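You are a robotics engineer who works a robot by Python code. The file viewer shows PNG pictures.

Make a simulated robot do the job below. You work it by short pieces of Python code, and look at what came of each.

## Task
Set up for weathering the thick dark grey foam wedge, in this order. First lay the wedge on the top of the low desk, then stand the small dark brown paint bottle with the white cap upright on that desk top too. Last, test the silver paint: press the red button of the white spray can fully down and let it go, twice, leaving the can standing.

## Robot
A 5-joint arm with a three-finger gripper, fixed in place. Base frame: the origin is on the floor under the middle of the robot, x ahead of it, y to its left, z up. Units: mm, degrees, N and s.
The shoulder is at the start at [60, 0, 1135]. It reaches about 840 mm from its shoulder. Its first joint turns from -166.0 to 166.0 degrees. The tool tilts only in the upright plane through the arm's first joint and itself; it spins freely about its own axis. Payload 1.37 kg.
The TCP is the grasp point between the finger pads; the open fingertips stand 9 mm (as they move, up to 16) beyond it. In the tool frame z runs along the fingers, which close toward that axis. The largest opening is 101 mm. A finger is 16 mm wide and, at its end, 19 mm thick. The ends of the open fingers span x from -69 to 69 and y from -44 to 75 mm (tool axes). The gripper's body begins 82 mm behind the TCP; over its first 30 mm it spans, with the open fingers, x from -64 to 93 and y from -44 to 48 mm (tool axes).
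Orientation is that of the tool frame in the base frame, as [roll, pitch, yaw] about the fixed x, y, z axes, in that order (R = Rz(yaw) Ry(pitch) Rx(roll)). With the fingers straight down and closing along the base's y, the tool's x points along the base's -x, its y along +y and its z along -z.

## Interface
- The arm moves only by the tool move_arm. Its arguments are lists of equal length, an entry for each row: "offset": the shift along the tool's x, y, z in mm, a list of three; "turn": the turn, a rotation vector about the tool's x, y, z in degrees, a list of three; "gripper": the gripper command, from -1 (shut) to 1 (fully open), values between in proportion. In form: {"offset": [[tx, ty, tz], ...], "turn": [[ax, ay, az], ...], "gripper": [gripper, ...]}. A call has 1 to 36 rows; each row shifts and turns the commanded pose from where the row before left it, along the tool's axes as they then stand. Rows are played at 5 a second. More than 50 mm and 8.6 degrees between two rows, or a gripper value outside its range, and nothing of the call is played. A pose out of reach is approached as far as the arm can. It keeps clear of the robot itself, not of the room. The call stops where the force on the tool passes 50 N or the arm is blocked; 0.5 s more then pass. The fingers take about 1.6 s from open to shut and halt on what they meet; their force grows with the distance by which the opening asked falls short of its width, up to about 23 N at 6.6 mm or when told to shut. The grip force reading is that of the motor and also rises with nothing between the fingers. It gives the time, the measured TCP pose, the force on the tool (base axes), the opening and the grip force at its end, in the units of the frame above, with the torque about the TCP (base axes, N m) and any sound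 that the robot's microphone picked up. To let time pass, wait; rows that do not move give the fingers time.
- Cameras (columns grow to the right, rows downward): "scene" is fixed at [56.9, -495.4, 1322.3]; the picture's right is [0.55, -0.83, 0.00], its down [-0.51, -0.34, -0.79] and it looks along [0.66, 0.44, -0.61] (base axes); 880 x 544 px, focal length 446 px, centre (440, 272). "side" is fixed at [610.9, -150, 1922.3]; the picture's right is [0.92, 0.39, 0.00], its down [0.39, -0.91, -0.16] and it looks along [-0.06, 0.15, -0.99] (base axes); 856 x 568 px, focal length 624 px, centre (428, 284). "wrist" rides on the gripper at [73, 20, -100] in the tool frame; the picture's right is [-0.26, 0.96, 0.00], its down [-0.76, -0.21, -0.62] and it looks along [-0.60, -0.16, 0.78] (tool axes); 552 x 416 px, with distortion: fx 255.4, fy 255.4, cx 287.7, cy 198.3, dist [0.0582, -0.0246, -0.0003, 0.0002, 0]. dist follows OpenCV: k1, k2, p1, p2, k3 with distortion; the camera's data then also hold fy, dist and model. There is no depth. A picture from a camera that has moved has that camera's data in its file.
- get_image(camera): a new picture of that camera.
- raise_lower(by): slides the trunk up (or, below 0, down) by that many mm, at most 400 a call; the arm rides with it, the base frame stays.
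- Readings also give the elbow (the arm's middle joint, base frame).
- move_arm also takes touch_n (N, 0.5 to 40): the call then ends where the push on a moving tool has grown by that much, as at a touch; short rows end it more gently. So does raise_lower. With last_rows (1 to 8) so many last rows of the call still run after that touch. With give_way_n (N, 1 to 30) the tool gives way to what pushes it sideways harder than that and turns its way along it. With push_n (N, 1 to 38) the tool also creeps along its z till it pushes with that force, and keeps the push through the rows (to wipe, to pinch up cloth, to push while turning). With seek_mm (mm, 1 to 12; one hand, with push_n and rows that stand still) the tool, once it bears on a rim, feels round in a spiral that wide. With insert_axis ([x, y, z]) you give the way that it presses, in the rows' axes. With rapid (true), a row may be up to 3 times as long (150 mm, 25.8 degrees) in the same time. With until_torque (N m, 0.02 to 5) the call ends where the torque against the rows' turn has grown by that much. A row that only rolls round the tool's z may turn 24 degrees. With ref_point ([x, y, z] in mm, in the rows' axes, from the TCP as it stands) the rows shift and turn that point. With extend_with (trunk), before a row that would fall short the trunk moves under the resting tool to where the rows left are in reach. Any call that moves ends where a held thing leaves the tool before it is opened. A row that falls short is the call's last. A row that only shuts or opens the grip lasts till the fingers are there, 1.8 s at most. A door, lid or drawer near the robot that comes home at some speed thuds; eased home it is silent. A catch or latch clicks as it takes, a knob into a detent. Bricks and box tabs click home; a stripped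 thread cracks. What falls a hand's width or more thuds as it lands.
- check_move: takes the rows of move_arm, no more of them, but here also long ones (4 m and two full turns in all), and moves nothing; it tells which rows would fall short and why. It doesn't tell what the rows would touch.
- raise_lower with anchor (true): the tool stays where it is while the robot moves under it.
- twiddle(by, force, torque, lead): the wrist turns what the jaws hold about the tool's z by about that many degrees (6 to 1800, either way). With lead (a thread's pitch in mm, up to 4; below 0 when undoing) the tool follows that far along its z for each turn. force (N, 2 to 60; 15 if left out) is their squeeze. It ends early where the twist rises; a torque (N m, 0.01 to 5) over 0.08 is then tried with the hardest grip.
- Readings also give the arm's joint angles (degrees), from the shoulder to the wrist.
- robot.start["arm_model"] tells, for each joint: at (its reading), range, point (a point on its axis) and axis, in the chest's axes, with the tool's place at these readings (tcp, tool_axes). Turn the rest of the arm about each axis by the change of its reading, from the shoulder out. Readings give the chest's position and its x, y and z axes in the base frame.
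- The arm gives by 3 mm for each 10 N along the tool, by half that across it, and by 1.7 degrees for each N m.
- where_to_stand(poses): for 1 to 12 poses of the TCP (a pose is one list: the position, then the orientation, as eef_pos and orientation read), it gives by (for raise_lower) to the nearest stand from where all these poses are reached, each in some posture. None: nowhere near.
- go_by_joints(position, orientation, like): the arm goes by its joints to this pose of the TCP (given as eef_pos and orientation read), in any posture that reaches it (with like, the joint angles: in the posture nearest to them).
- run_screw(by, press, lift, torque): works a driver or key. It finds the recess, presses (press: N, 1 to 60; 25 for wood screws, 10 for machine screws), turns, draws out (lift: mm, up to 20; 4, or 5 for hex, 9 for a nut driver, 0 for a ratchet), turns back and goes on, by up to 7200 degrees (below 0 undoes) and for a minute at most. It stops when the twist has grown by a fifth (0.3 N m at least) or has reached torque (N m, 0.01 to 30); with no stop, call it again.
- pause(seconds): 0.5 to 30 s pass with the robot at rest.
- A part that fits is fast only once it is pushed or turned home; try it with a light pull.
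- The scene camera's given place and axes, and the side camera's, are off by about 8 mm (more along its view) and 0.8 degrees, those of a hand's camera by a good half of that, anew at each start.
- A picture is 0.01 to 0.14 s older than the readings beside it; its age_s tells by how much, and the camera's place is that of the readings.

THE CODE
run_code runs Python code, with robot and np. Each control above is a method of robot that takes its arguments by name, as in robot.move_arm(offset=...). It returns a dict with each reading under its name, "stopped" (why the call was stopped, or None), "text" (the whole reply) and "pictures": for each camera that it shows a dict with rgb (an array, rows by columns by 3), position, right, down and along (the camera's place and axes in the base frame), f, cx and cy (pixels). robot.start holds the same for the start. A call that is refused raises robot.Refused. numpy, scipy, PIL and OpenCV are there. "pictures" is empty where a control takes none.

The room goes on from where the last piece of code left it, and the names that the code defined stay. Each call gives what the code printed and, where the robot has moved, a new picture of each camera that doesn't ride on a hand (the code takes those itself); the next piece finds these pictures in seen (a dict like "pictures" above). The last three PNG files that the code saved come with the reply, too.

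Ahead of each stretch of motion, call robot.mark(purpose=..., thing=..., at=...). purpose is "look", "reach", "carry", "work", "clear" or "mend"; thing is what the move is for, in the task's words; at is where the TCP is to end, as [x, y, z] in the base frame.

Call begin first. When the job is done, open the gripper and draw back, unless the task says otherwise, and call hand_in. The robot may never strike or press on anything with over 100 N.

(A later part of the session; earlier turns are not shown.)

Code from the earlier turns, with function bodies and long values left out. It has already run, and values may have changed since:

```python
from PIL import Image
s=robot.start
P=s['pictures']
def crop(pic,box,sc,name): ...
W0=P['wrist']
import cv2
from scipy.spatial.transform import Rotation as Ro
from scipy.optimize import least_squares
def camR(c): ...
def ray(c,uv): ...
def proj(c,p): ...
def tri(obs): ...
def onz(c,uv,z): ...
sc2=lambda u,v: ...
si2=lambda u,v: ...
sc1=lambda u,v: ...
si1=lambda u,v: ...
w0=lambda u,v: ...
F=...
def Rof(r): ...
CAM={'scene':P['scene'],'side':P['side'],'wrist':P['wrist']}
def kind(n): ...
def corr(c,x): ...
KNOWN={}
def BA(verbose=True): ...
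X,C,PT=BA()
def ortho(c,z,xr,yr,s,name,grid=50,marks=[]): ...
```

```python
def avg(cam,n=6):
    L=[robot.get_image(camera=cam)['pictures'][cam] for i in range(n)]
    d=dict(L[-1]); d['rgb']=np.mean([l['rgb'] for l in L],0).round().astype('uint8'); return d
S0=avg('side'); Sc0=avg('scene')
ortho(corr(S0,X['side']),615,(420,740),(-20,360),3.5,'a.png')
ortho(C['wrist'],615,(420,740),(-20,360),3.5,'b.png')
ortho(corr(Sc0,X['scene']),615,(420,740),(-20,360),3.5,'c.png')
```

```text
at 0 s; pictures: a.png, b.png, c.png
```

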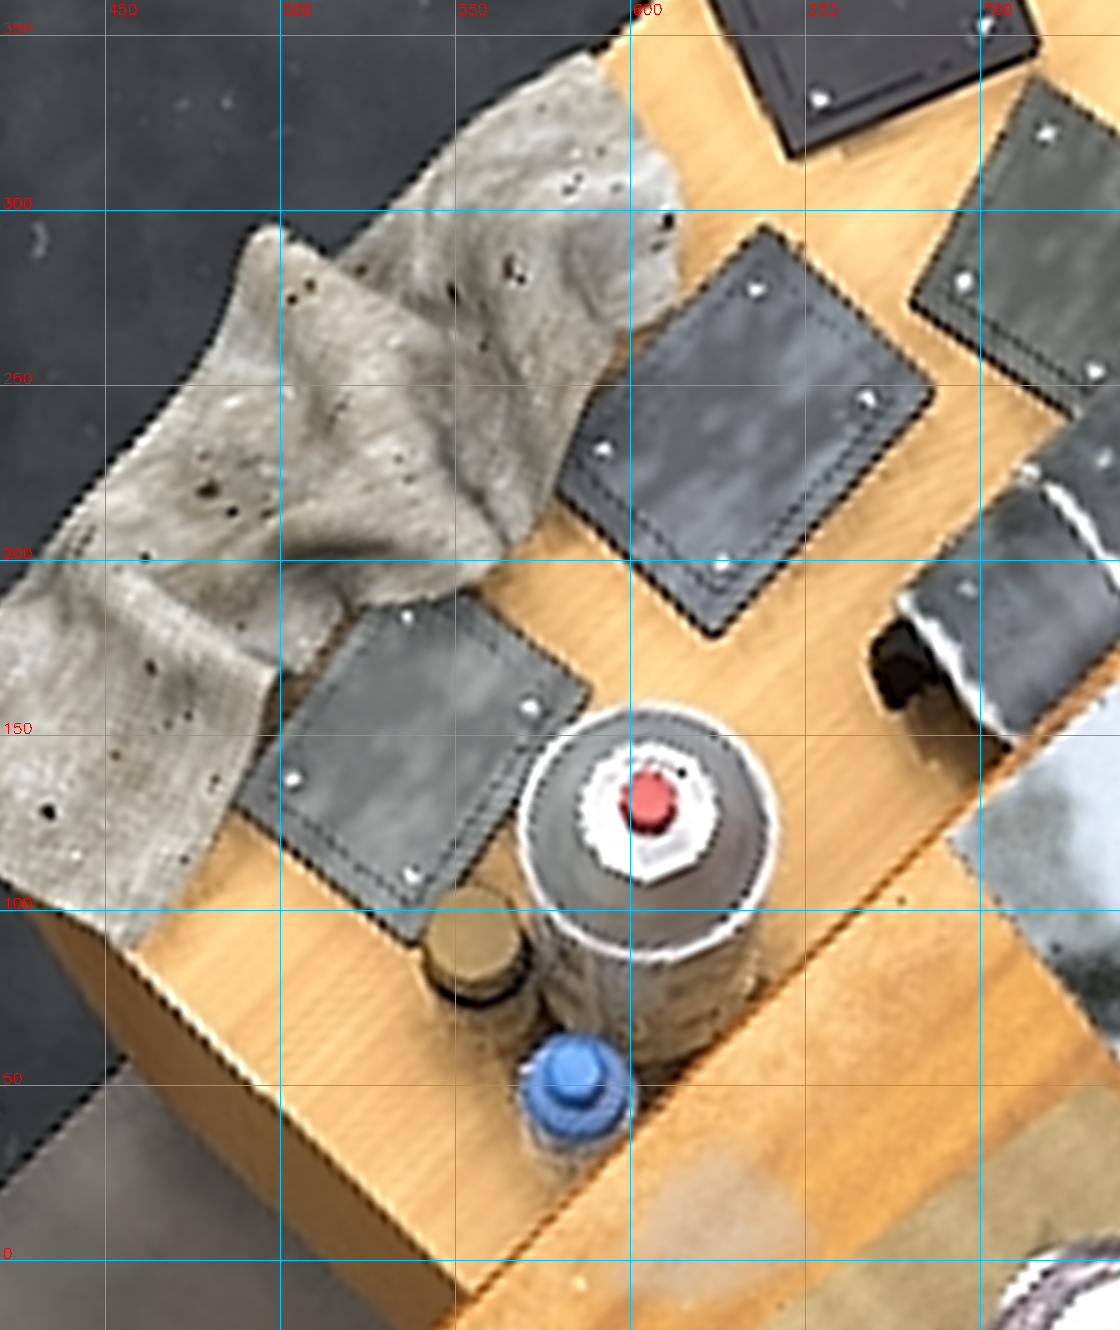

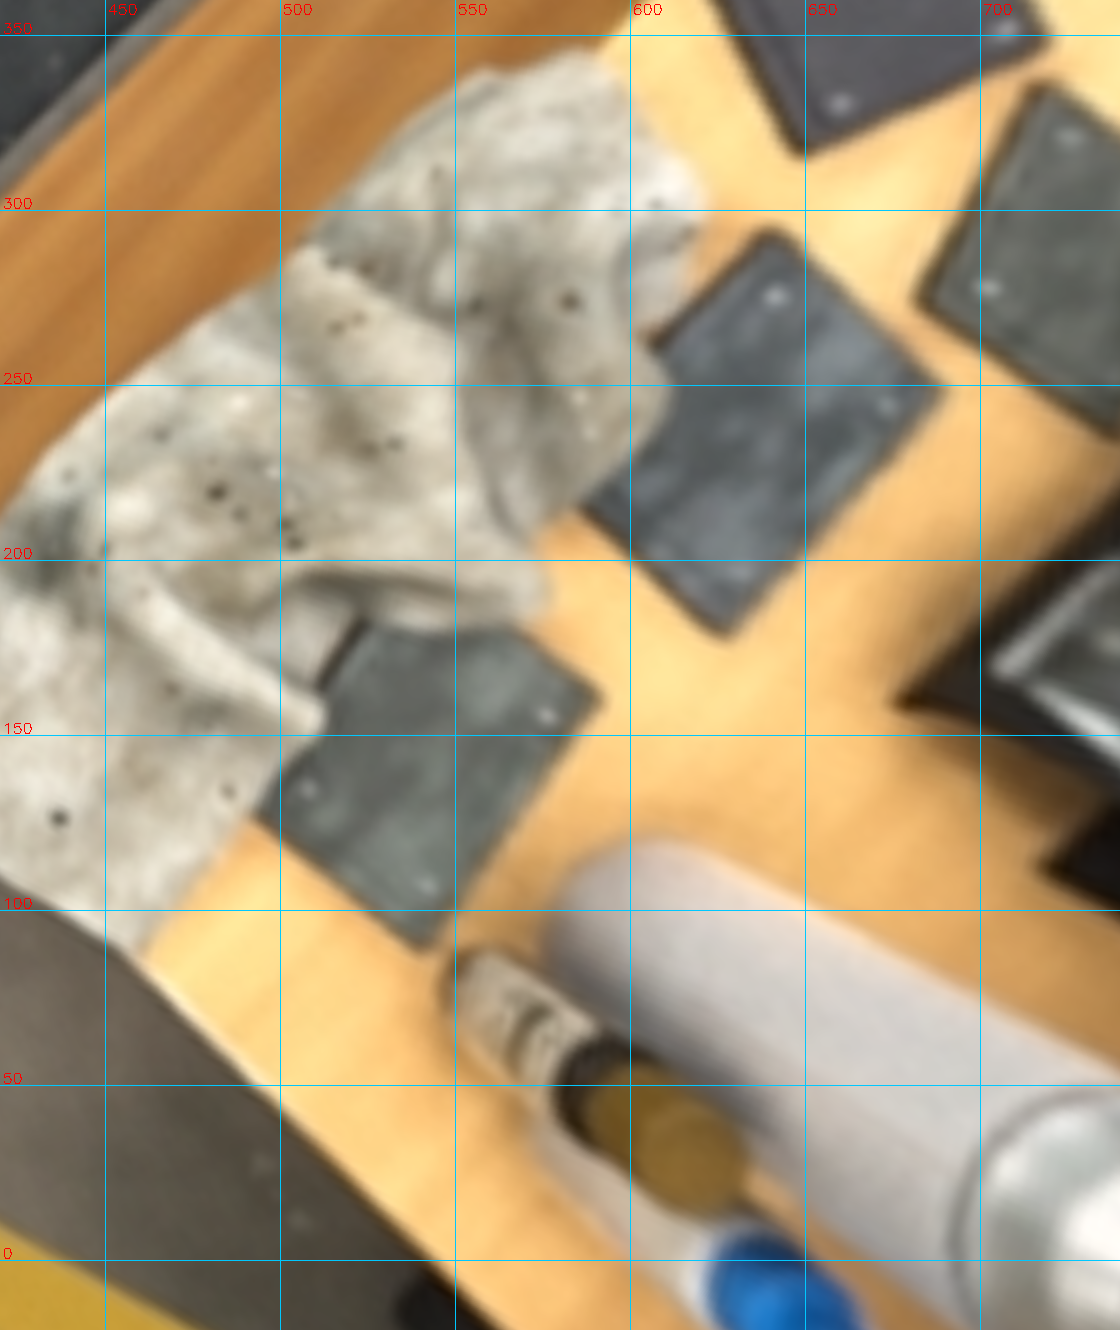

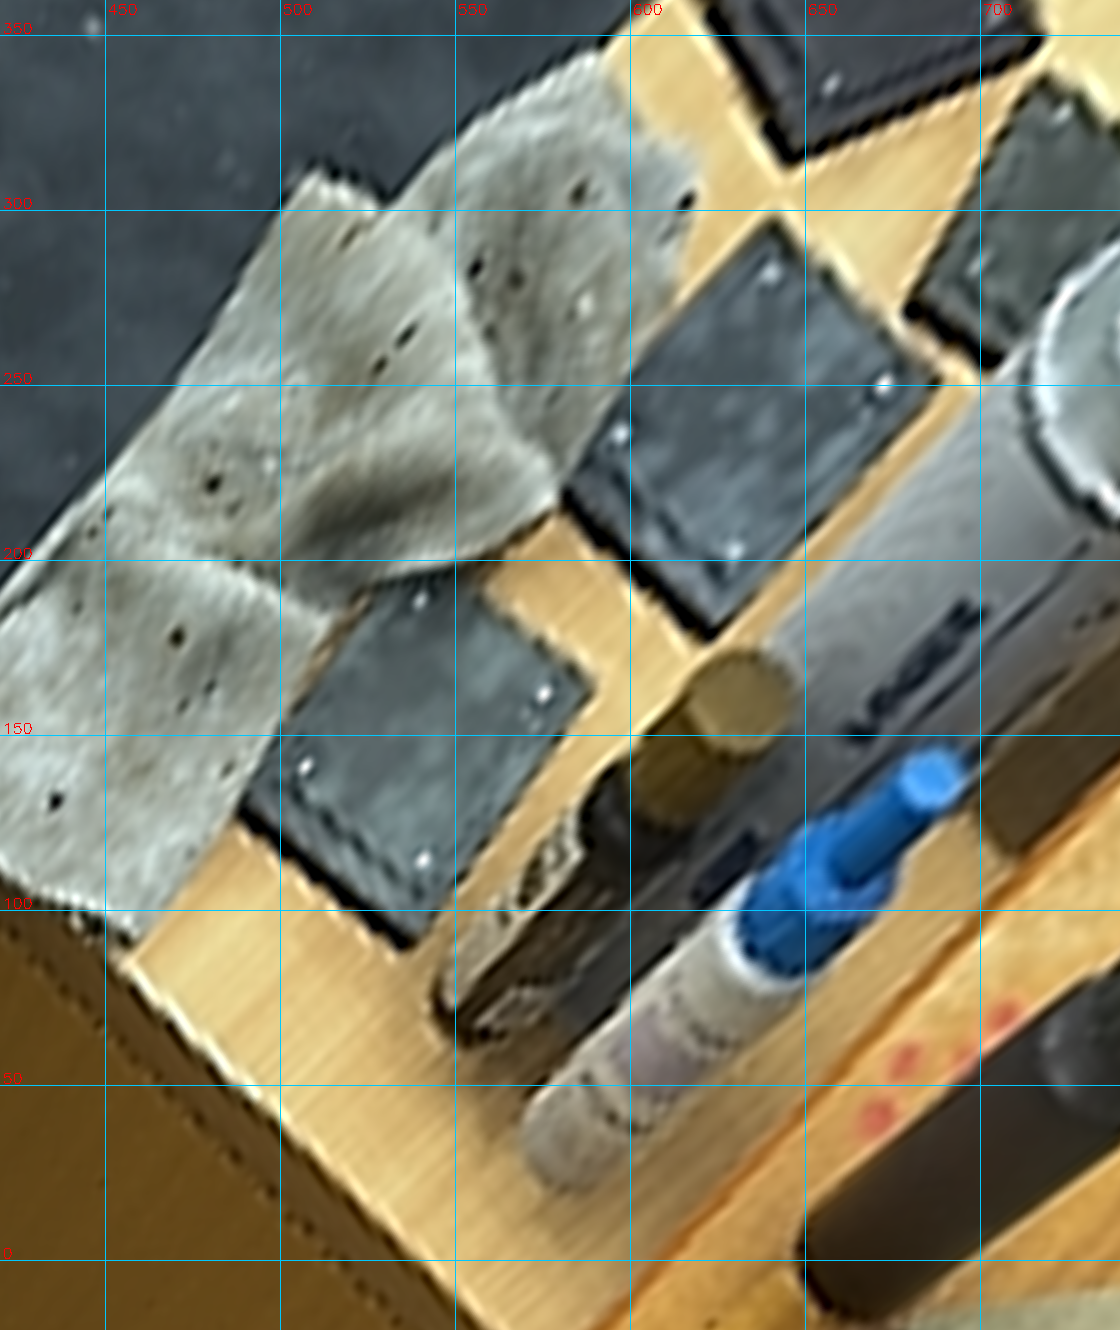

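```python
def Rh(h):
    h=np.radians(h); x=np.array([np.cos(h),np.sin(h),0]); z=np.array([0,0,-1.]); return np.array([x,np.cross(z,x),z]).T
def eul(R): return Ro.from_matrix(R).as_euler('xyz',degrees=True).round(2).tolist()
poses=[[479,-366,812]+eul(Rh(31)),[479,-366,930]+eul(Rh(31)),[503,70,634]+eul(Rh(135)),[520,-118,850]+eul(Rh(135)),[587,187,670]+eul(Rh(135)),[605,90,820]+eul(Rh(135)),[605,90,920]+eul(Rh(135))]
print(robot.where_to_stand(poses=poses)['text'])
from scipy.interpolate import BSpline
def plan(st,ctrl,R1,g0,g1=None,step=40,rspan=(0,1),gspan=(0,1),nmin=2):
    """rows along a clamped B-spline from the pose in st, eased at both ends"""
    p0=np.array(st['eef_pos'],float); R0=Rof(st); cp=np.array([p0]+[np.array(c,float) for c in ctrl])
    k=min(2,len(cp)-1); kn=np.r_[[0]*k,np.linspace(0,1,len(cp)-k+1),[1]*k]
    Q=BSpline(kn,cp,k)(np.linspace(0,1,600)); S=np.r_[0,np.cumsum(np.linalg.norm(np.diff(Q,axis=0),axis=1))]
    rv=Ro.from_matrix(R0.T@R1).as_rotvec() if R1 is not None else np.zeros(3)
    if g1 is None: g1=g0
    for n in range(nmin,37):
        i=np.arange(n)+.5; v=np.minimum(1,np.minimum(i/2.5,(n-i)/3.5)); u=np.cumsum(v)/v.sum()
        ps=np.array([np.interp(u*S[-1],S,Q[:,j]) for j in range(3)]).T
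        a=np.clip((u-rspan[0])/(rspan[1]-rspan[0]),0,1); b=np.clip((u-gspan[0])/(gspan[1]-gspan[0]),0,1)
        off=[];tu=[];pp=p0;Rp=R0
        for p,aa in zip(ps,a):
            R=R0@Ro.from_rotvec(rv*aa).as_matrix(); off.append((Rp.T@(p-pp)).tolist()); tu.append(Ro.from_matrix(Rp.T@R).as_rotvec(degrees=True).tolist()); pp=p;Rp=R
        if np.linalg.norm(off,axis=1).max()<=step and np.linalg.norm(tu,axis=1).max()<=8.5: break
    return dict(offset=off,turn=tu,gripper=(g0+(g1-g0)*b).tolist()),ps
def show(r): print({k:r[k] for k in r if k not in('pictures','text','chest axes')})
gcmd=lambda mm: mm/101*2-1
rows,ps=plan(s,[[440,-50,1060],[479,-366,1040],[479,-366,1000]],Rh(31),1,gcmd(85))
print(len(ps)); print(robot.check_move(**rows)['text'])
```

```text
by: -100.0
21
every row is in reach
at 0 s; pictures: scene, side
```

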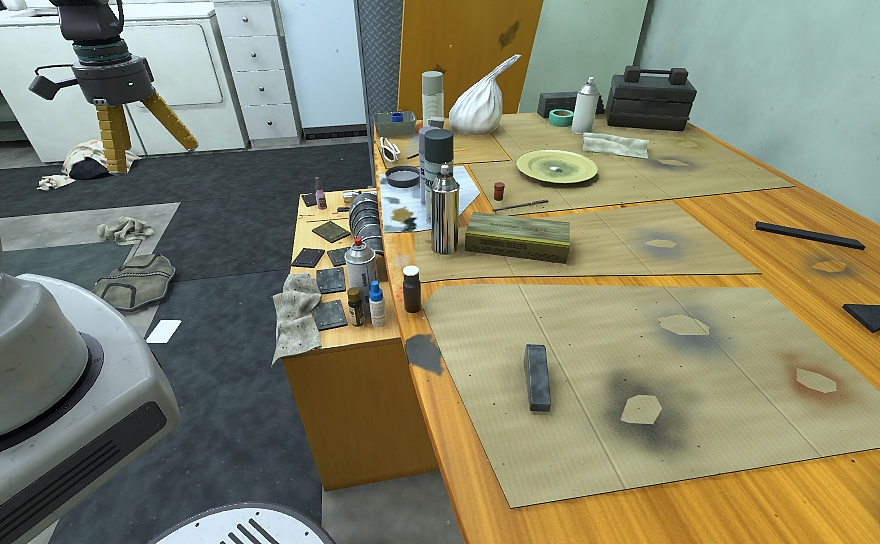

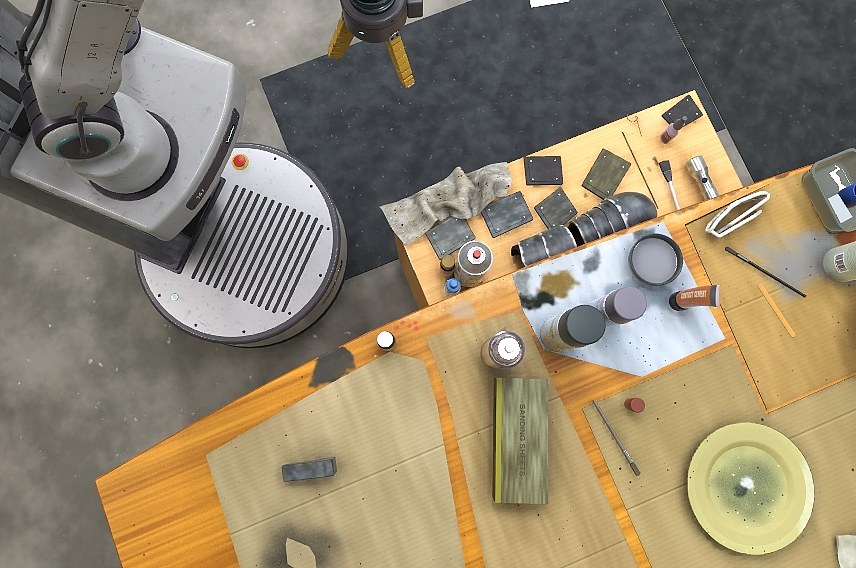

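```python
robot.mark(purpose='reach',thing='thick dark grey foam wedge',at=[484,-363,811])
r=robot.raise_lower(by=-120); show(r)
rows,ps=plan(r,[[415,-50,935],[484,-363,925],[484,-363,875]],Rh(31),1,gcmd(85),rspan=(0,.95),step=45)
ck=robot.check_move(**rows)['text']; print(ck)
if 'every row' in ck:
    r=robot.move_arm(**rows); show(r)
    W1=robot.get_image(camera='wrist')['pictures']['wrist']; r1=r
    crop(W1,(0,0,552,416),2.5,'a.png')
```

```text
{'stopped': None, 'time_s': 2.0, 'eef_pos': [360.3, 284.4, 917.9], 'orientation': [179.9, 0.2, 180.0], 'wrist_force': [0.1, -0.2, -0.2], 'moment': [0.0, -0.01, 0.0], 'finger_gap': 98.1, 'finger_force': 0.0, 'joint angles': [-43.2, 30.4, 0.0, 99.6, 0.0, 50.4, 43.2], 'elbow': [207.3, 137.4, 1284.6], 'trunk travel left (down, up)': [-414.0, 176.0], 'chest position': [-8.2, -6.4, 1016.6]}
every row is in reach
{'stopped': None, 'time_s': 7.4, 'eef_pos': [486.3, -361.1, 874.9], 'orientation': [-179.4, -0.5, 31.1], 'wrist_force': [0.5, -0.6, 0.6], 'moment': [0.03, 0.03, -0.01], 'finger_gap': 84.1, 'finger_force': 1.5, 'joint angles': [39.3, 57.2, 0.0, 53.7, 0.0, 69.4, 109.6], 'elbow': [294.1, -191.5, 1169.3], "joints allow a turn about the tool's z of": [60.0, -280.0], 'trunk travel left (down, up)': [-414.0, 176.0], 'chest position': [-8.6, -9.4, 1015.3]}
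at 7 s; pictures: scene, side, a.png
```

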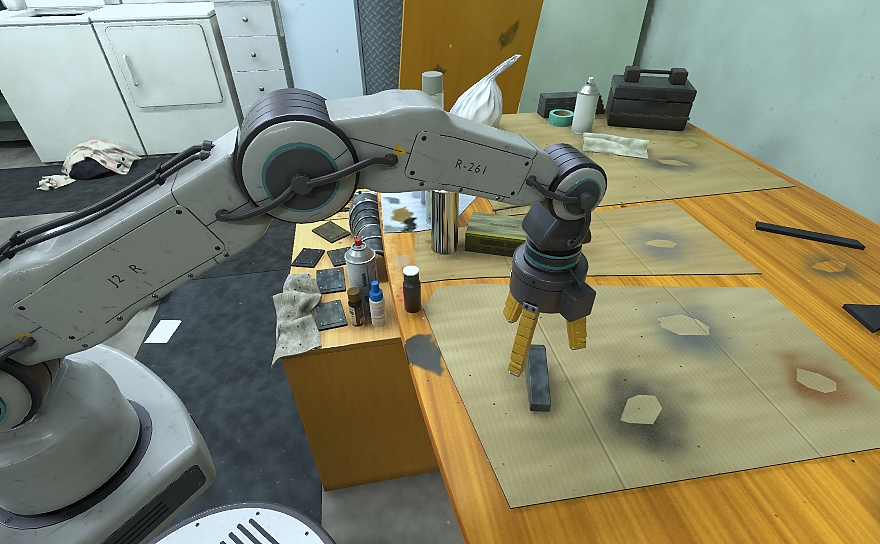

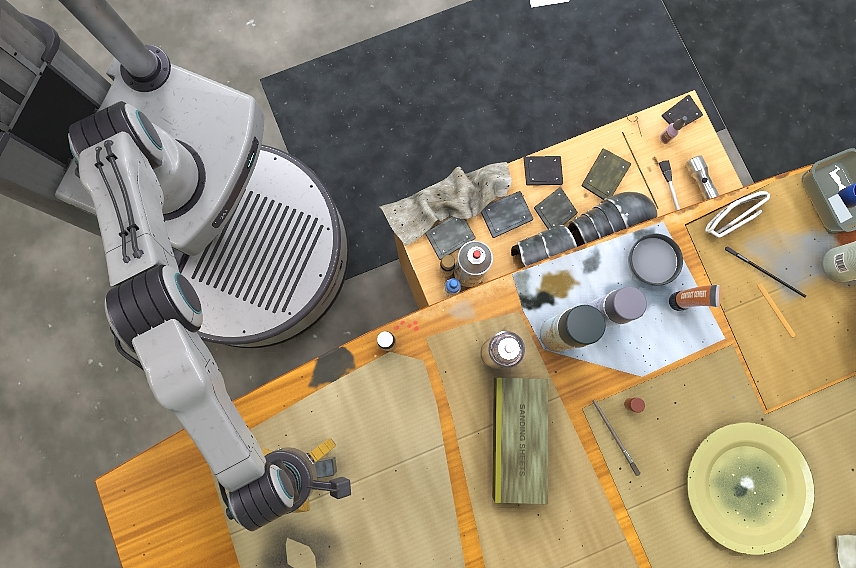

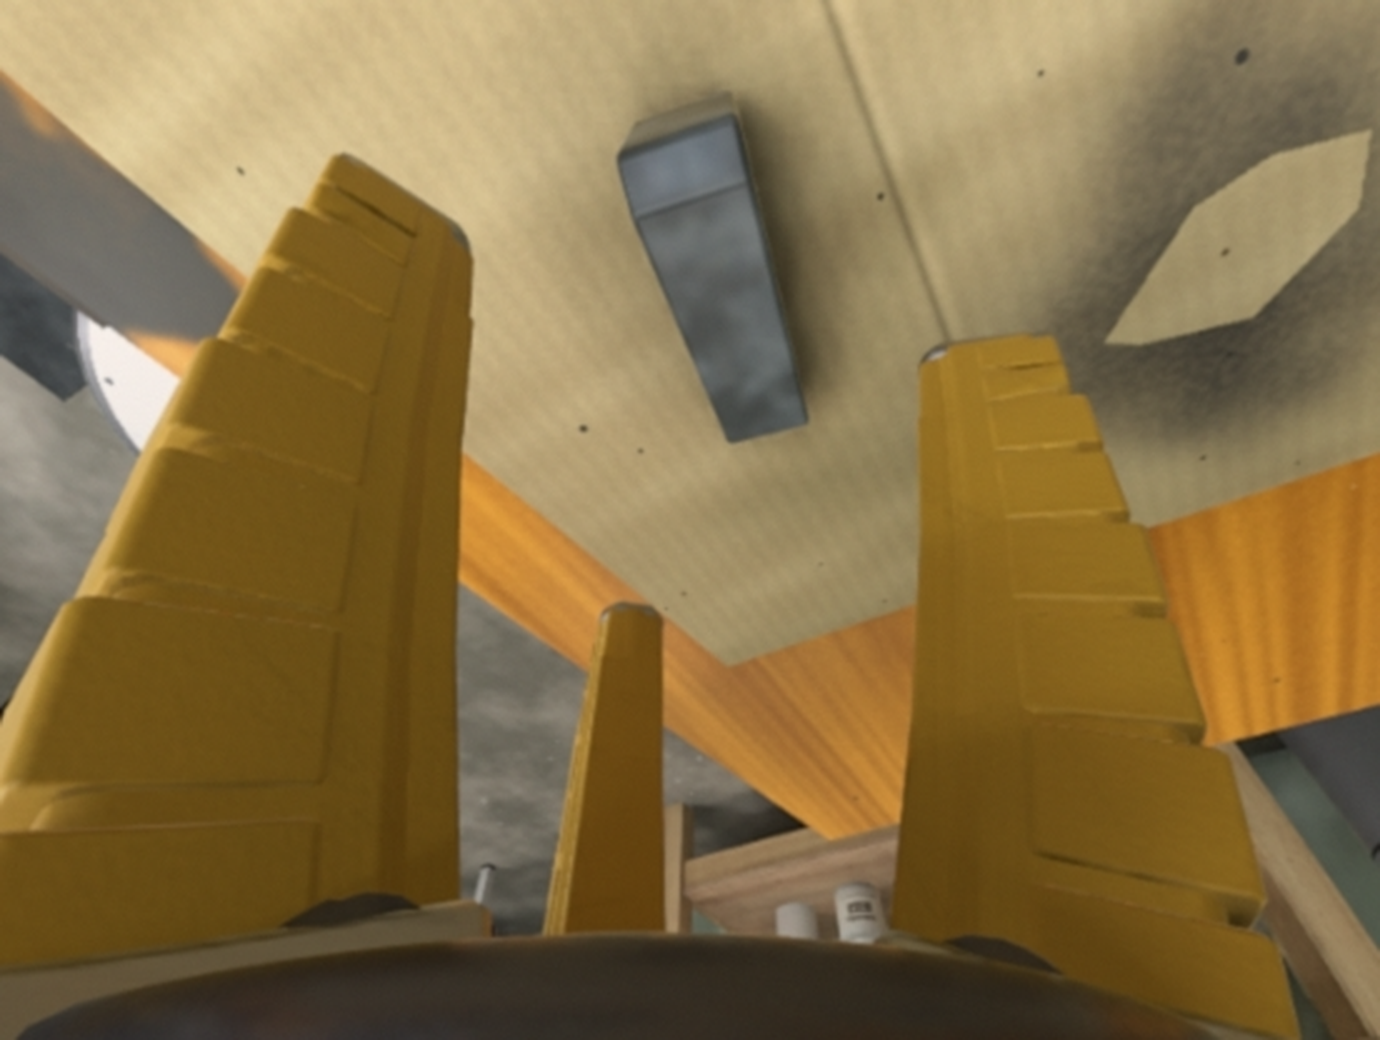

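```python
CAM['w1']=W1; w1=lambda u,v:('w1',(u/2.5,v/2.5))
F['t2'].append(w1(583.5,428.5));F['t3'].append(w1(640.5,451));F['t6'].append(w1(880.5,196.5))
F['wl1'].append(w1(730,440));F['wl2'].append(w1(806,421));F['wh1'].append(w1(619,158));F['wh2'].append(w1(735,115))
F['tcorner']=[w1(729,665),('side',(206.5,455.5)),('scene',(511.5,507))]
crop(S0,(250,480,370,568),8,'a.png'); crop(Sc0,(570,360,700,460),8,'b.png')
X,C,PT=BA()
for uv in [(1242,57),(1040.5,73),(1225,252),(240.5,171),(1106,343),(1370,130)]:
    p=onz(C['w1'],np.array(uv)/2.5,788); print(p.round(1),((proj(C['side'],p)-(250,480))*8).round(),((proj(C['scene'],p)-(570,360))*8).round())
for uv in [(637,123),(732,92)]: print(onz(C['w1'],np.array(uv)/2.5,788))
```

```text
{'scene': array([ 1.98, -2.59,  5.49,  0.23, -0.87, -0.38]), 'side': array([ 3.42,  3.5 ,  5.82, -0.38,  0.3 , -0.01]), 'wrist': array([ 4.35,  2.46,  1.63, -0.05,  0.54,  0.81])} table 784.0168830914271 plates 612.5119522518728
t1 [ 451.6 -280.2  784.3] [0.2, 0.2]
t2 [ 427.1 -335.4  784.3] [0.1, 0.2, 0.2]
t3 [ 422.8 -356.5  784.2] [0.2, 0.2, 0.2]
t4 [ 596.5 -381.2  784.3] [0.1, 0.1]
t5 [ 630.  -315.7  784.3] [0.1, 0.1]
t6 [ 523.3 -404.6  783.7] [0.1, 0.0, 0.2]
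t7 [ 409.4 -232.   783.2] [0.4, 0.4]
t8 [ 515.6 -146.4  783.2] [0.4, 0.3]
tpaper [688.3  89.2 784.2] [0.2, 0.3, 1.4]
tpaper2 [911.7 292.6 783.7] [0.3, 0.1, 1.2]
tspot [815.5 167.3 784.5] [0.1, 0.4, 1.7]
cap [ 527.1 -114.9  865.8] [0.2, 0.2]
wl1 [ 445.8 -382.1  800.5] [0.5, 0.0, 1.1]
wl2 [ 459.6 -404.3  801.3] [0.1, 0.2, 0.2]
wh1 [ 522.2 -335.9  823. ] [0.2, 0.5, 0.4]
wh2 [ 536.2 -358.   823.1] [0.7, 0.2, 0.5]
btn [613.1  94.8 804.8] [0.2, 0.1, 0.6]
corner [918.8 673.1 608.5] [0.0, 0.0]
d1 [626.5 376.5 612.3] [0.3, 0.4, 0.6]
d2 [700.3 411.1 611.6] [0.3, 0.4, 0.6]
d3 [727.7 353.3 612.5] [0.5, 0.5, 0.5]
d4 [654.7 320.2 613. ] [0.4, 0.5, 1.0]
d5 [779.1 462.7 611.9] [0.2, 0.5]
d6 [846.8 455.9 612.1] [0.1, 0.2]
d7 [766.1 366.6 612.6] [0.2, 0.3, 1.0]
d8 [647.2 302.4 613.8] [0.2, 0.7, 0.6]
d9 [697.3 253.8 612.4] [0.1, 0.2, 0.4]
d10 [632.1 183.7 612.9] [0.1, 0.2, 0.0]
blue [593.4  41.  726.1] [0.2, 0.1, 0.7]
gold [566.6  80.6 702.3] [0.2, 0.0, 0.9]
tcorner [ 312.9 -421.5  784.2] [0.5, 0.2, 0.0]
[ 574.1 -473.4  788. ] [635. 523.] [426. 142.]
[ 559.1 -428.9  788. ] [656. 295.] [166.  89.]
[ 535. -503.  788.] [411. 582.] [530. 364.]
[ 484.4 -239.4  788. ] [ 702. -662.] [-888.  -87.]
[ 502.9 -488.3  788. ] [304. 454.] [391. 454.]
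[ 569.8 -516.1  788. ] [534. 708.] [658. 264.]
[ 523.58274922 -336.45032425  788.        ]
[ 536.26052132 -357.82396098  788.        ]
at 7 s; pictures: a.png, b.png
```

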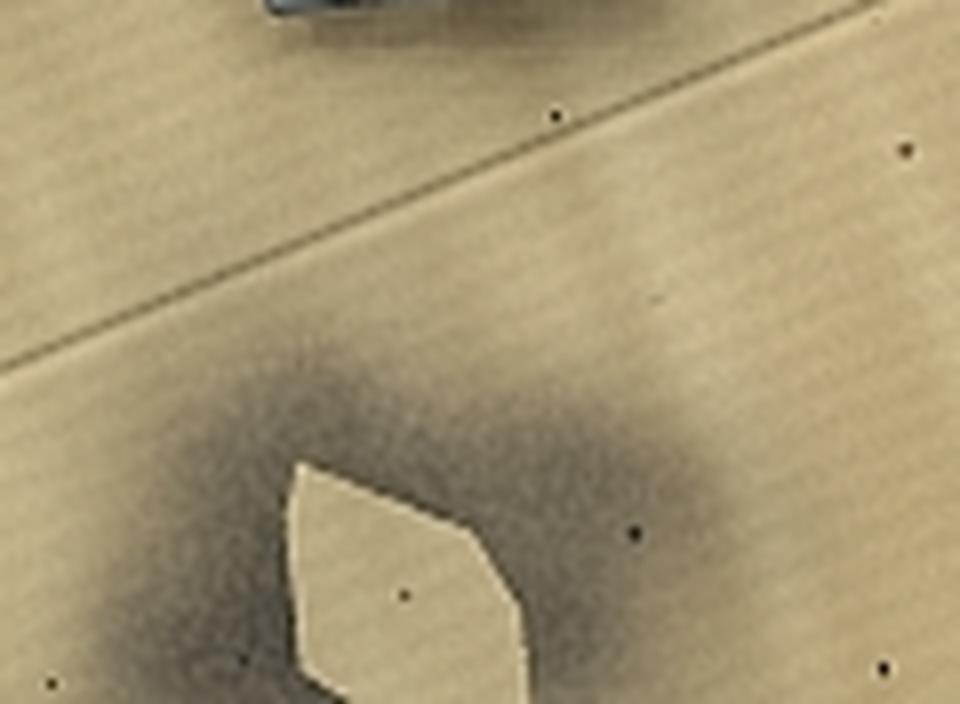

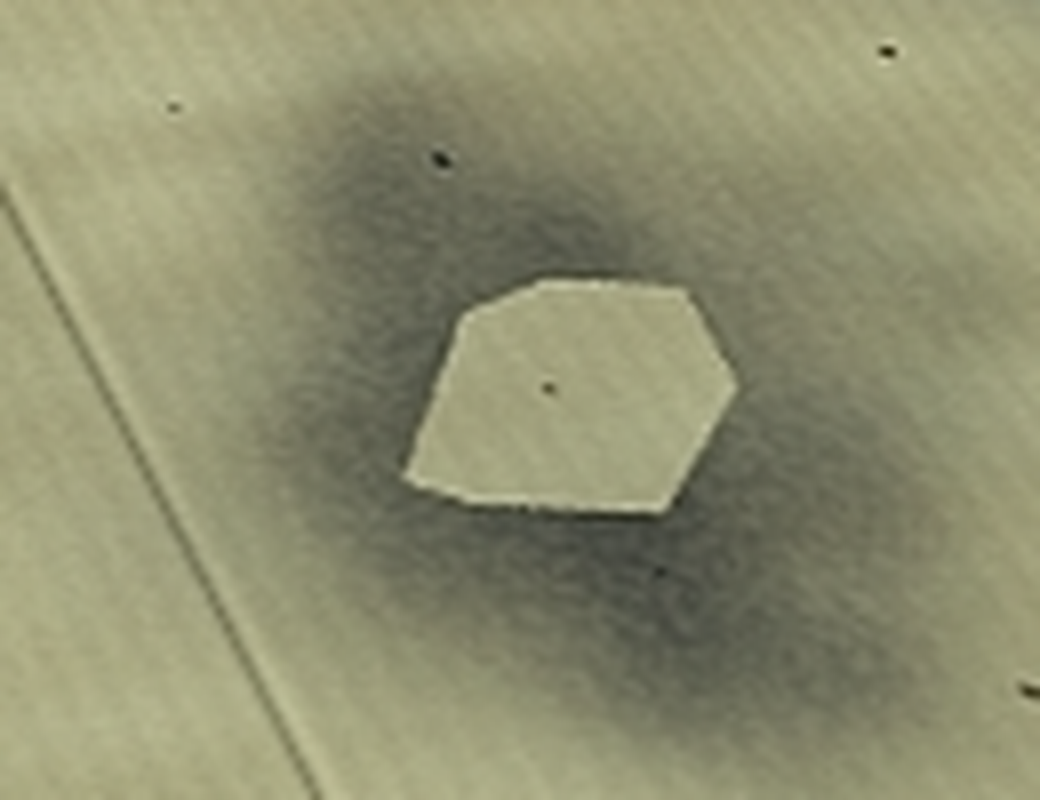

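```python
si3=lambda u,v:('side',(250+u/8,480+v/8)); sc3=lambda u,v:('scene',(570+u/8,360+v/8))
F['ta']=[w1(1242,57),si3(635,533),sc3(441,160)];F['tb']=[w1(1040.5,73),si3(657,299),sc3(174,107)]
F['tc']=[w1(1225,252),si3(405,595),sc3(549,388)];F['te']=[w1(1106,343),si3(298,462),sc3(403,479)]
F['tf']=[w1(240.5,171),si2(543,602),sc2(465,605)]
X,C,PT=BA()
def tips(r,rin,zin):
    out=[];R=Rof(r);p=np.array(r['eef_pos'])
    th=np.arctan2(rin-19,zin+95)
    for a in np.radians([90,-30,210]):
        e=np.array([np.cos(a),np.sin(a),0]);t=np.array([-np.sin(a),np.cos(a),0]);z=np.array([0,0,1.])
        i=e*rin+z*zin;o=i+19*(e*np.cos(th)-z*np.sin(th))
        out.append([p+R@q for q in(i+8*t,i-8*t,o-8*t,o+8*t)])
    return out
def overlay(c,box,sc,polys,name,pts=[]):
    im=np.array(Image.fromarray(c['rgb']).crop(box).resize((int((box[2]-box[0])*sc),int((box[3]-box[1])*sc)),Image.LANCZOS))
    for pl in polys: cv2.polylines(im,[np.array([(proj(c,q)-box[:2])*sc for q in pl]).round().astype(np.int32)],True,(255,0,255),1)
    for q in pts: cv2.circle(im,tuple(((proj(c,q)-box[:2])*sc).round().astype(int).tolist()),3,(0,255,0),-1)
    Image.fromarray(im).save(name)
T=tips(r1,48,11.5)
overlay(C['w1'],(100,30,460,290),3.5,T,'a.png')
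overlay(corr(seen['scene'],X['scene']),(480,270,620,390),7,T,'b.png')
overlay(C['side'],(300,0,450,110),7,tips(s,57,9),'c.png')
```

```text
{'scene': array([ 2.17, -2.11,  5.56,  0.25, -0.89, -0.33]), 'side': array([ 3.25,  3.85,  4.92, -0.34,  0.32,  0.01]), 'wrist': array([ 3.74,  2.56,  1.66, -0.02,  0.67,  0.88])} table 783.7037895395863 plates 612.2975634116879
t1 [ 451.4 -280.   784. ] [0.2, 0.1]
t2 [ 426.9 -335.3  783.9] [0.1, 0.2, 0.1]
t3 [ 422.5 -356.4  783.9] [0.2, 0.2, 0.2]
t4 [ 596.3 -381.   783.9] [0.1, 0.1]
t5 [ 629.9 -315.5  783.9] [0.1, 0.1]
t6 [ 523.2 -404.5  783.4] [0.2, 0.0, 0.2]
t7 [ 409.2 -231.8  782.9] [0.4, 0.4]
t8 [ 515.5 -146.1  782.9] [0.4, 0.3]
tpaper [688.5  89.7 783.9] [0.2, 0.3, 1.5]
tpaper2 [912.3 293.3 783.5] [0.3, 0.1, 1.1]
tspot [815.9 167.9 784.2] [0.1, 0.4, 1.8]
cap [ 527.1 -114.6  865.5] [0.1, 0.1]
wl1 [ 445.6 -382.   800.2] [0.5, 0.0, 1.2]
wl2 [ 459.4 -404.2  801. ] [0.2, 0.2, 0.2]
wh1 [ 522.  -335.8  822.6] [0.2, 0.5, 0.4]
wh2 [ 536.1 -357.8  822.6] [0.7, 0.2, 0.5]
btn [613.3  95.3 804.6] [0.1, 0.1, 0.5]
corner [919.5 674.4 608.4] [0.0, 0.0]
d1 [626.8 377.5 612.1] [0.3, 0.4, 0.6]
d2 [700.7 412.1 611.4] [0.3, 0.4, 0.6]
d3 [728.1 354.2 612.3] [0.5, 0.5, 0.5]
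d4 [655.  321.1 612.8] [0.4, 0.5, 1.0]
d5 [779.5 463.7 611.7] [0.2, 0.5]
d6 [847.3 456.9 611.9] [0.1, 0.2]
d7 [766.5 367.5 612.4] [0.2, 0.3, 1.0]
d8 [647.4 303.3 613.6] [0.2, 0.7, 0.6]
d9 [697.5 254.6 612.1] [0.1, 0.2, 0.4]
d10 [632.3 184.5 612.7] [0.1, 0.2, 0.1]
blue [593.5  41.6 725.7] [0.2, 0.1, 0.7]
gold [566.7  81.2 702. ] [0.3, 0.1, 0.9]
tcorner [ 312.6 -421.3  783.9] [0.4, 0.2, 0.0]
ta [ 574.6 -476.4  783.7] [0.2, 0.1, 0.1]
tb [ 559.2 -430.8  783.6] [0.0, 0.1, 0.1]
tc [ 534.5 -506.9  783.7] [0.3, 0.1, 0.1]
te [ 501.7 -491.4  783.9] [0.2, 0.0, 0.1]
tf [ 482.9 -237.2  783.9] [0.2, 0.2, 0.0]
at 7 s; pictures: a.png, b.png, c.png
```

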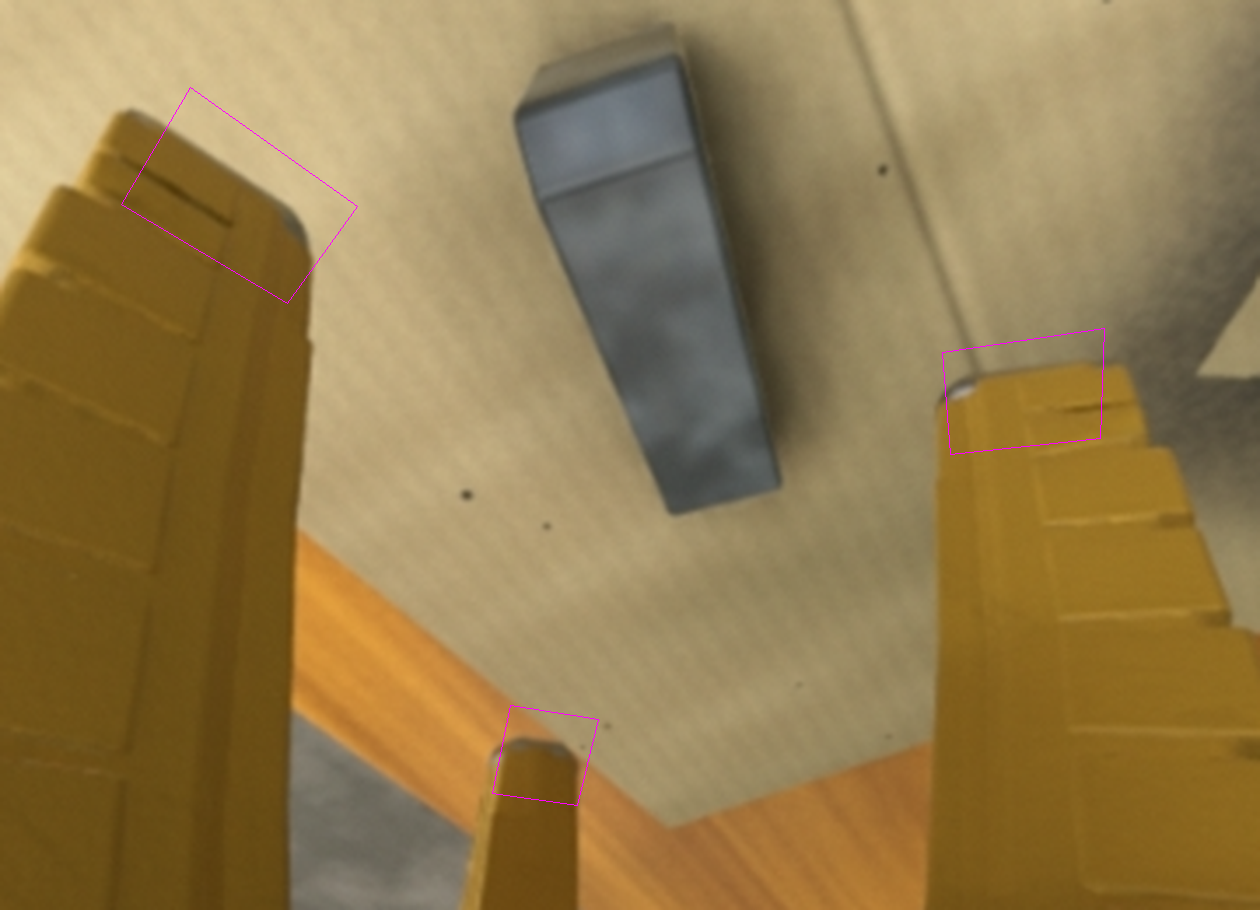

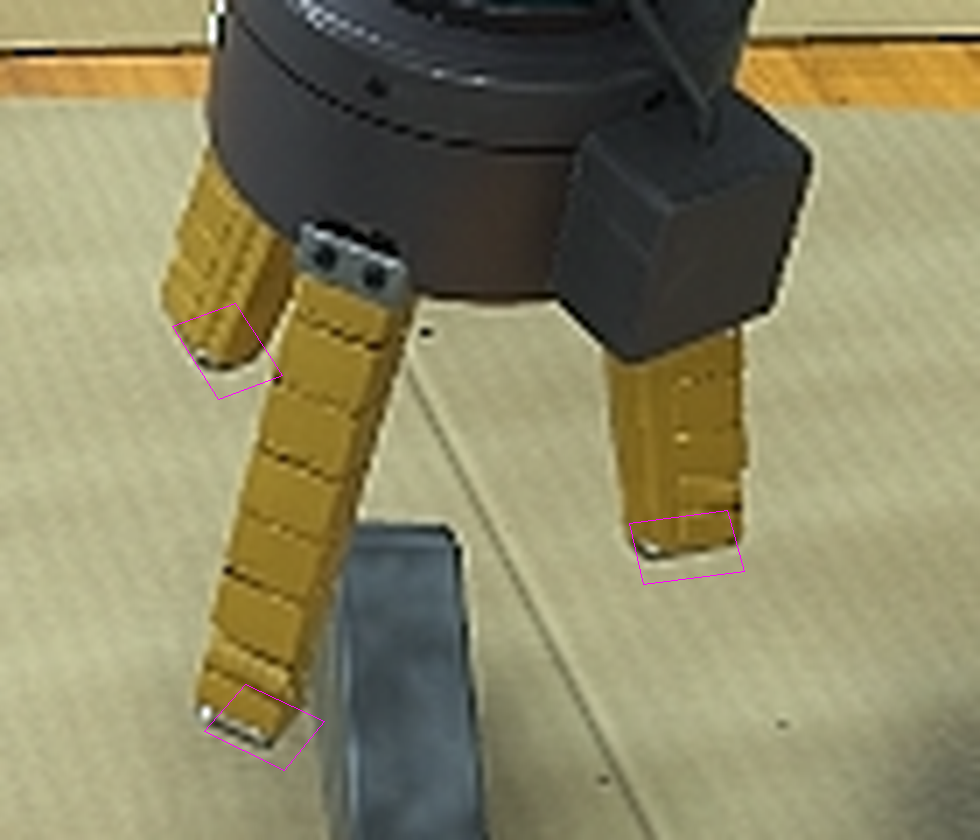

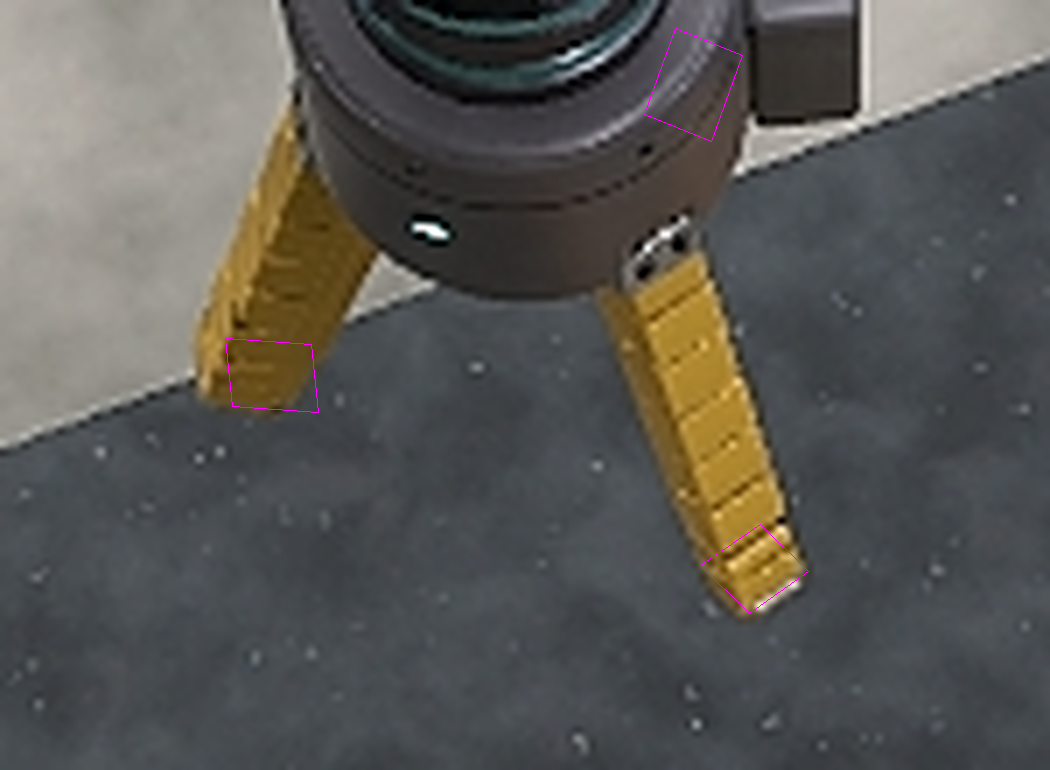

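```python
robot.mark(purpose='reach',thing='thick dark grey foam wedge',at=[491.5,-361.4,806])
rows,ps=plan(r,[[491.5,-361.4,850],[491.5,-361.4,806]],None,gcmd(85),gcmd(72),step=20)
r=robot.move_arm(**rows); show(r)
if r['stopped'] is None and np.linalg.norm(r['wrist_force'])<4:
    r=robot.move_arm(offset=[[0,0,0]],turn=[[0,0,0]],gripper=[gcmd(26)]); show(r)
W2=robot.get_image(camera='wrist')['pictures']['wrist']; r2=r
crop(W2,(0,0,552,416),2.5,'a.png')
```

```text
{'stopped': None, 'time_s': 9.1, 'eef_pos': [490.9, -362.6, 803.4], 'orientation': [-179.7, -0.7, 31.1], 'wrist_force': [0.4, -0.3, -0.1], 'moment': [0.0, 0.02, 0.04], 'finger_gap': 71.0, 'finger_force': 2.5, 'joint angles': [39.2, 63.3, 0.0, 56.1, 0.0, 60.7, 109.7], 'elbow': [305.3, -198.8, 1134.8], "joints allow a turn about the tool's z of": [60.0, -280.0], 'trunk travel left (down, up)': [-414.0, 176.0], 'chest position': [-8.6, -9.5, 1015.3]}
{'stopped': None, 'time_s': 10.4, 'eef_pos': [490.6, -362.7, 804.0], 'orientation': [-179.9, -0.7, 31.1], 'wrist_force': [0.5, 0.8, 1.2], 'mean force': [0.23, -0.01, 0.33], 'moment': [-0.04, 0.01, -0.01], 'finger_gap': 34.5, 'finger_force': 25.3, 'joint angles': [39.2, 63.1, 0.0, 56.4, 0.0, 60.4, 109.7], 'elbow': [305.1, -201.2, 1135.0], "joints allow a turn about the tool's z of": [60.0, -280.0], 'trunk travel left (down, up)': [-414.0, 176.0], 'chest position': [-8.6, -9.3, 1015.3]}
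at 10 s; pictures: scene, side, a.png
```

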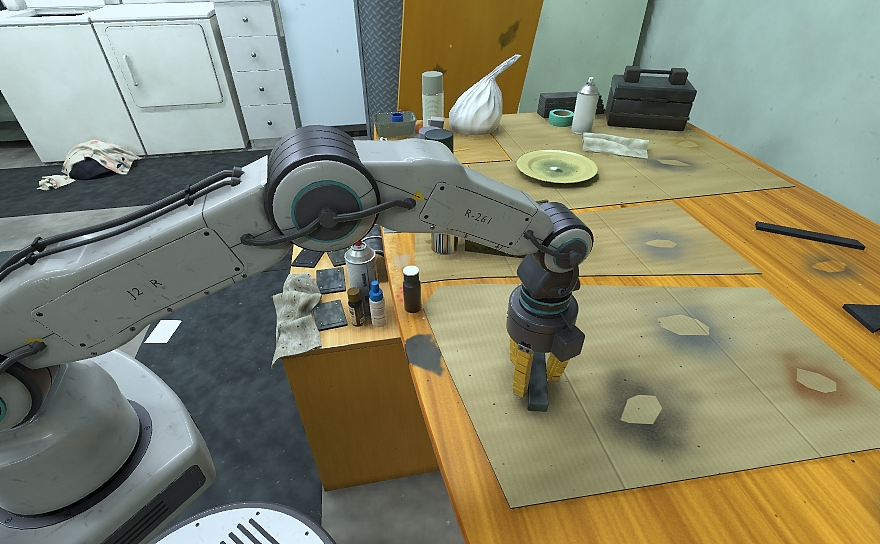

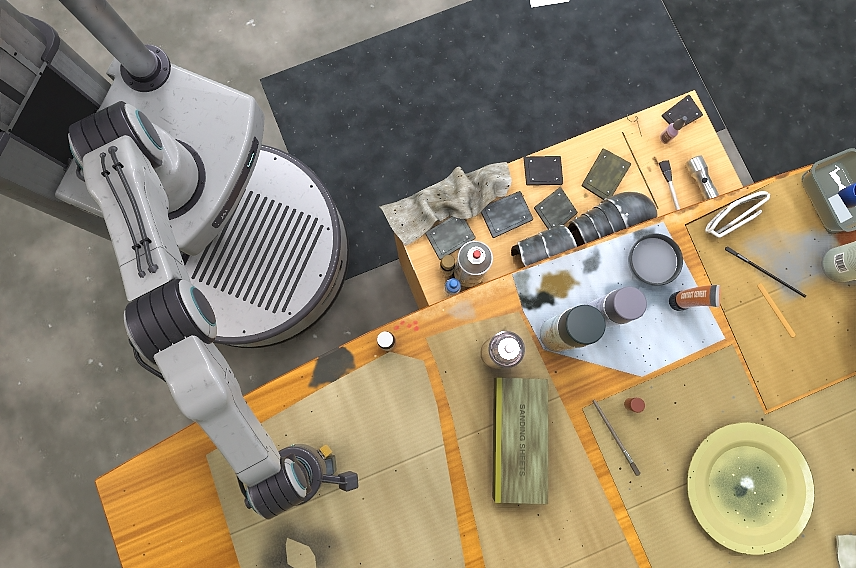

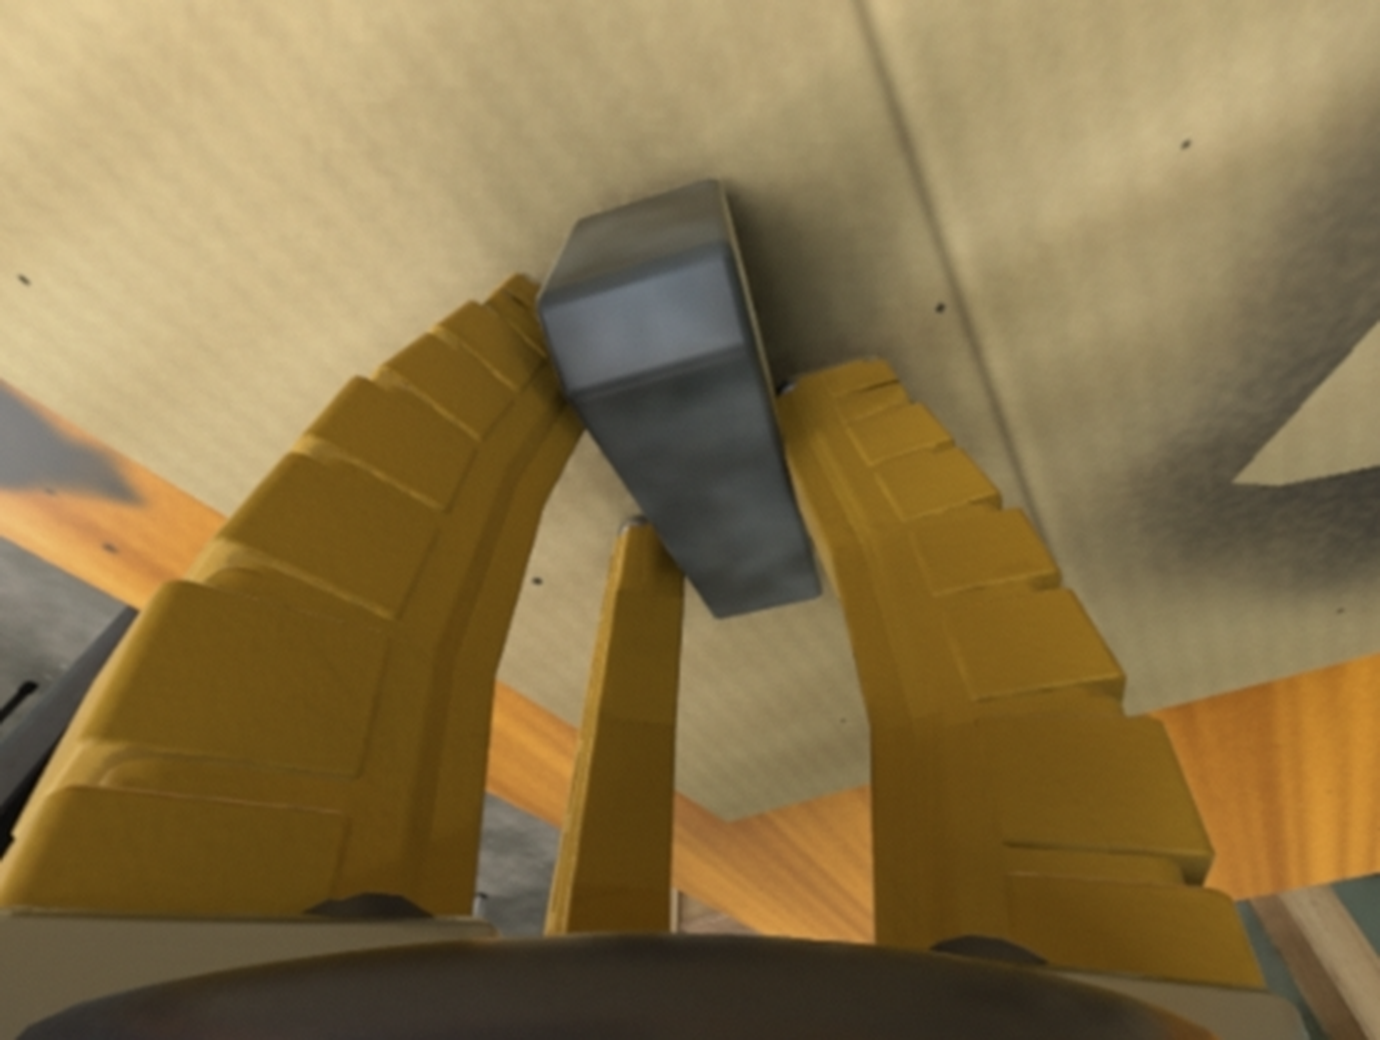

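```python
CAM['w2']=W2; w2=lambda u,v:('w2',(u/2.5,v/2.5))
F['t2'].append(w2(537,581));F['t6'].append(w2(940,308));F['tb'].append(w2(1186,144.5));F['tf'].append(w2(24,279));F['te'].append(w2(1233,483));F['t7'].append(w2(110,548))
X,C,PT=BA(False)
for k in['t2','t6','tb','tf','te','t7','cap','btn','gold','blue','d10']: print(k,PT[k].round(1),[round(float(np.linalg.norm(proj(C[c],PT[k])-uv)),1) for c,uv in F[k]])
R=Rof(r2);p=np.array(r2['eef_pos'])
for uv,z in[((538,303),PT['wh1'][2]-1),((735,243),PT['wh1'][2]-1),((716,618),PT['wl1'][2]),((821,595),PT['wl1'][2])]:
    print((R.T@(onz(C['w2'],np.array(uv)/2.5,z)-p)).round(1))
ortho(corr(S0,X['side']),608,(420,740),(-20,360),3.5,'a.png',marks=[PT['gold'],PT['blue'],PT['btn']])
```

```text
{'scene': array([ 2.16, -1.25,  3.07,  0.24, -0.86, -0.37]), 'side': array([ 3.99,  2.47,  1.94, -0.41,  0.31, -0.01]), 'wrist': array([4.82, 2.53, 2.07, 0.1 , 0.7 , 0.81])} table 781.7361630408284 plates 609.2866579575597
t2 [ 426.7 -336.3  782. ] [0.1, 0.2, 0.3, 0.1]
t6 [ 523.6 -405.9  781.4] [0.1, 0.1, 0.1, 0.2]
tb [ 559.9 -432.4  781.7] [0.3, 0.2, 0.1, 0.3]
tf [ 483.  -237.6  782.2] [0.5, 0.3, 0.2, 0.2]
te [ 502.2 -493.2  781.8] [0.5, 0.1, 0.1, 0.3]
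t7 [ 409.5 -232.1  779.9] [0.4, 0.1, 0.6]
cap [ 527.4 -114.5  863.9] [0.1, 0.1]
btn [613.9  96.2 802.6] [0.1, 0.1, 0.6]
gold [567.2  82.  699.6] [0.3, 0.0, 1.0]
blue [594.1  42.2 723.4] [0.2, 0.1, 0.8]
d10 [633.1 185.6 609.7] [0.1, 0.2, 0.0]
[ 40.4  -8.1 -15.6]
[ 40.8  19.6 -15.7]
[-51.   -8.5   4.8]
[-50.3  17.9   4.8]
at 10 s; pictures: a.png
```

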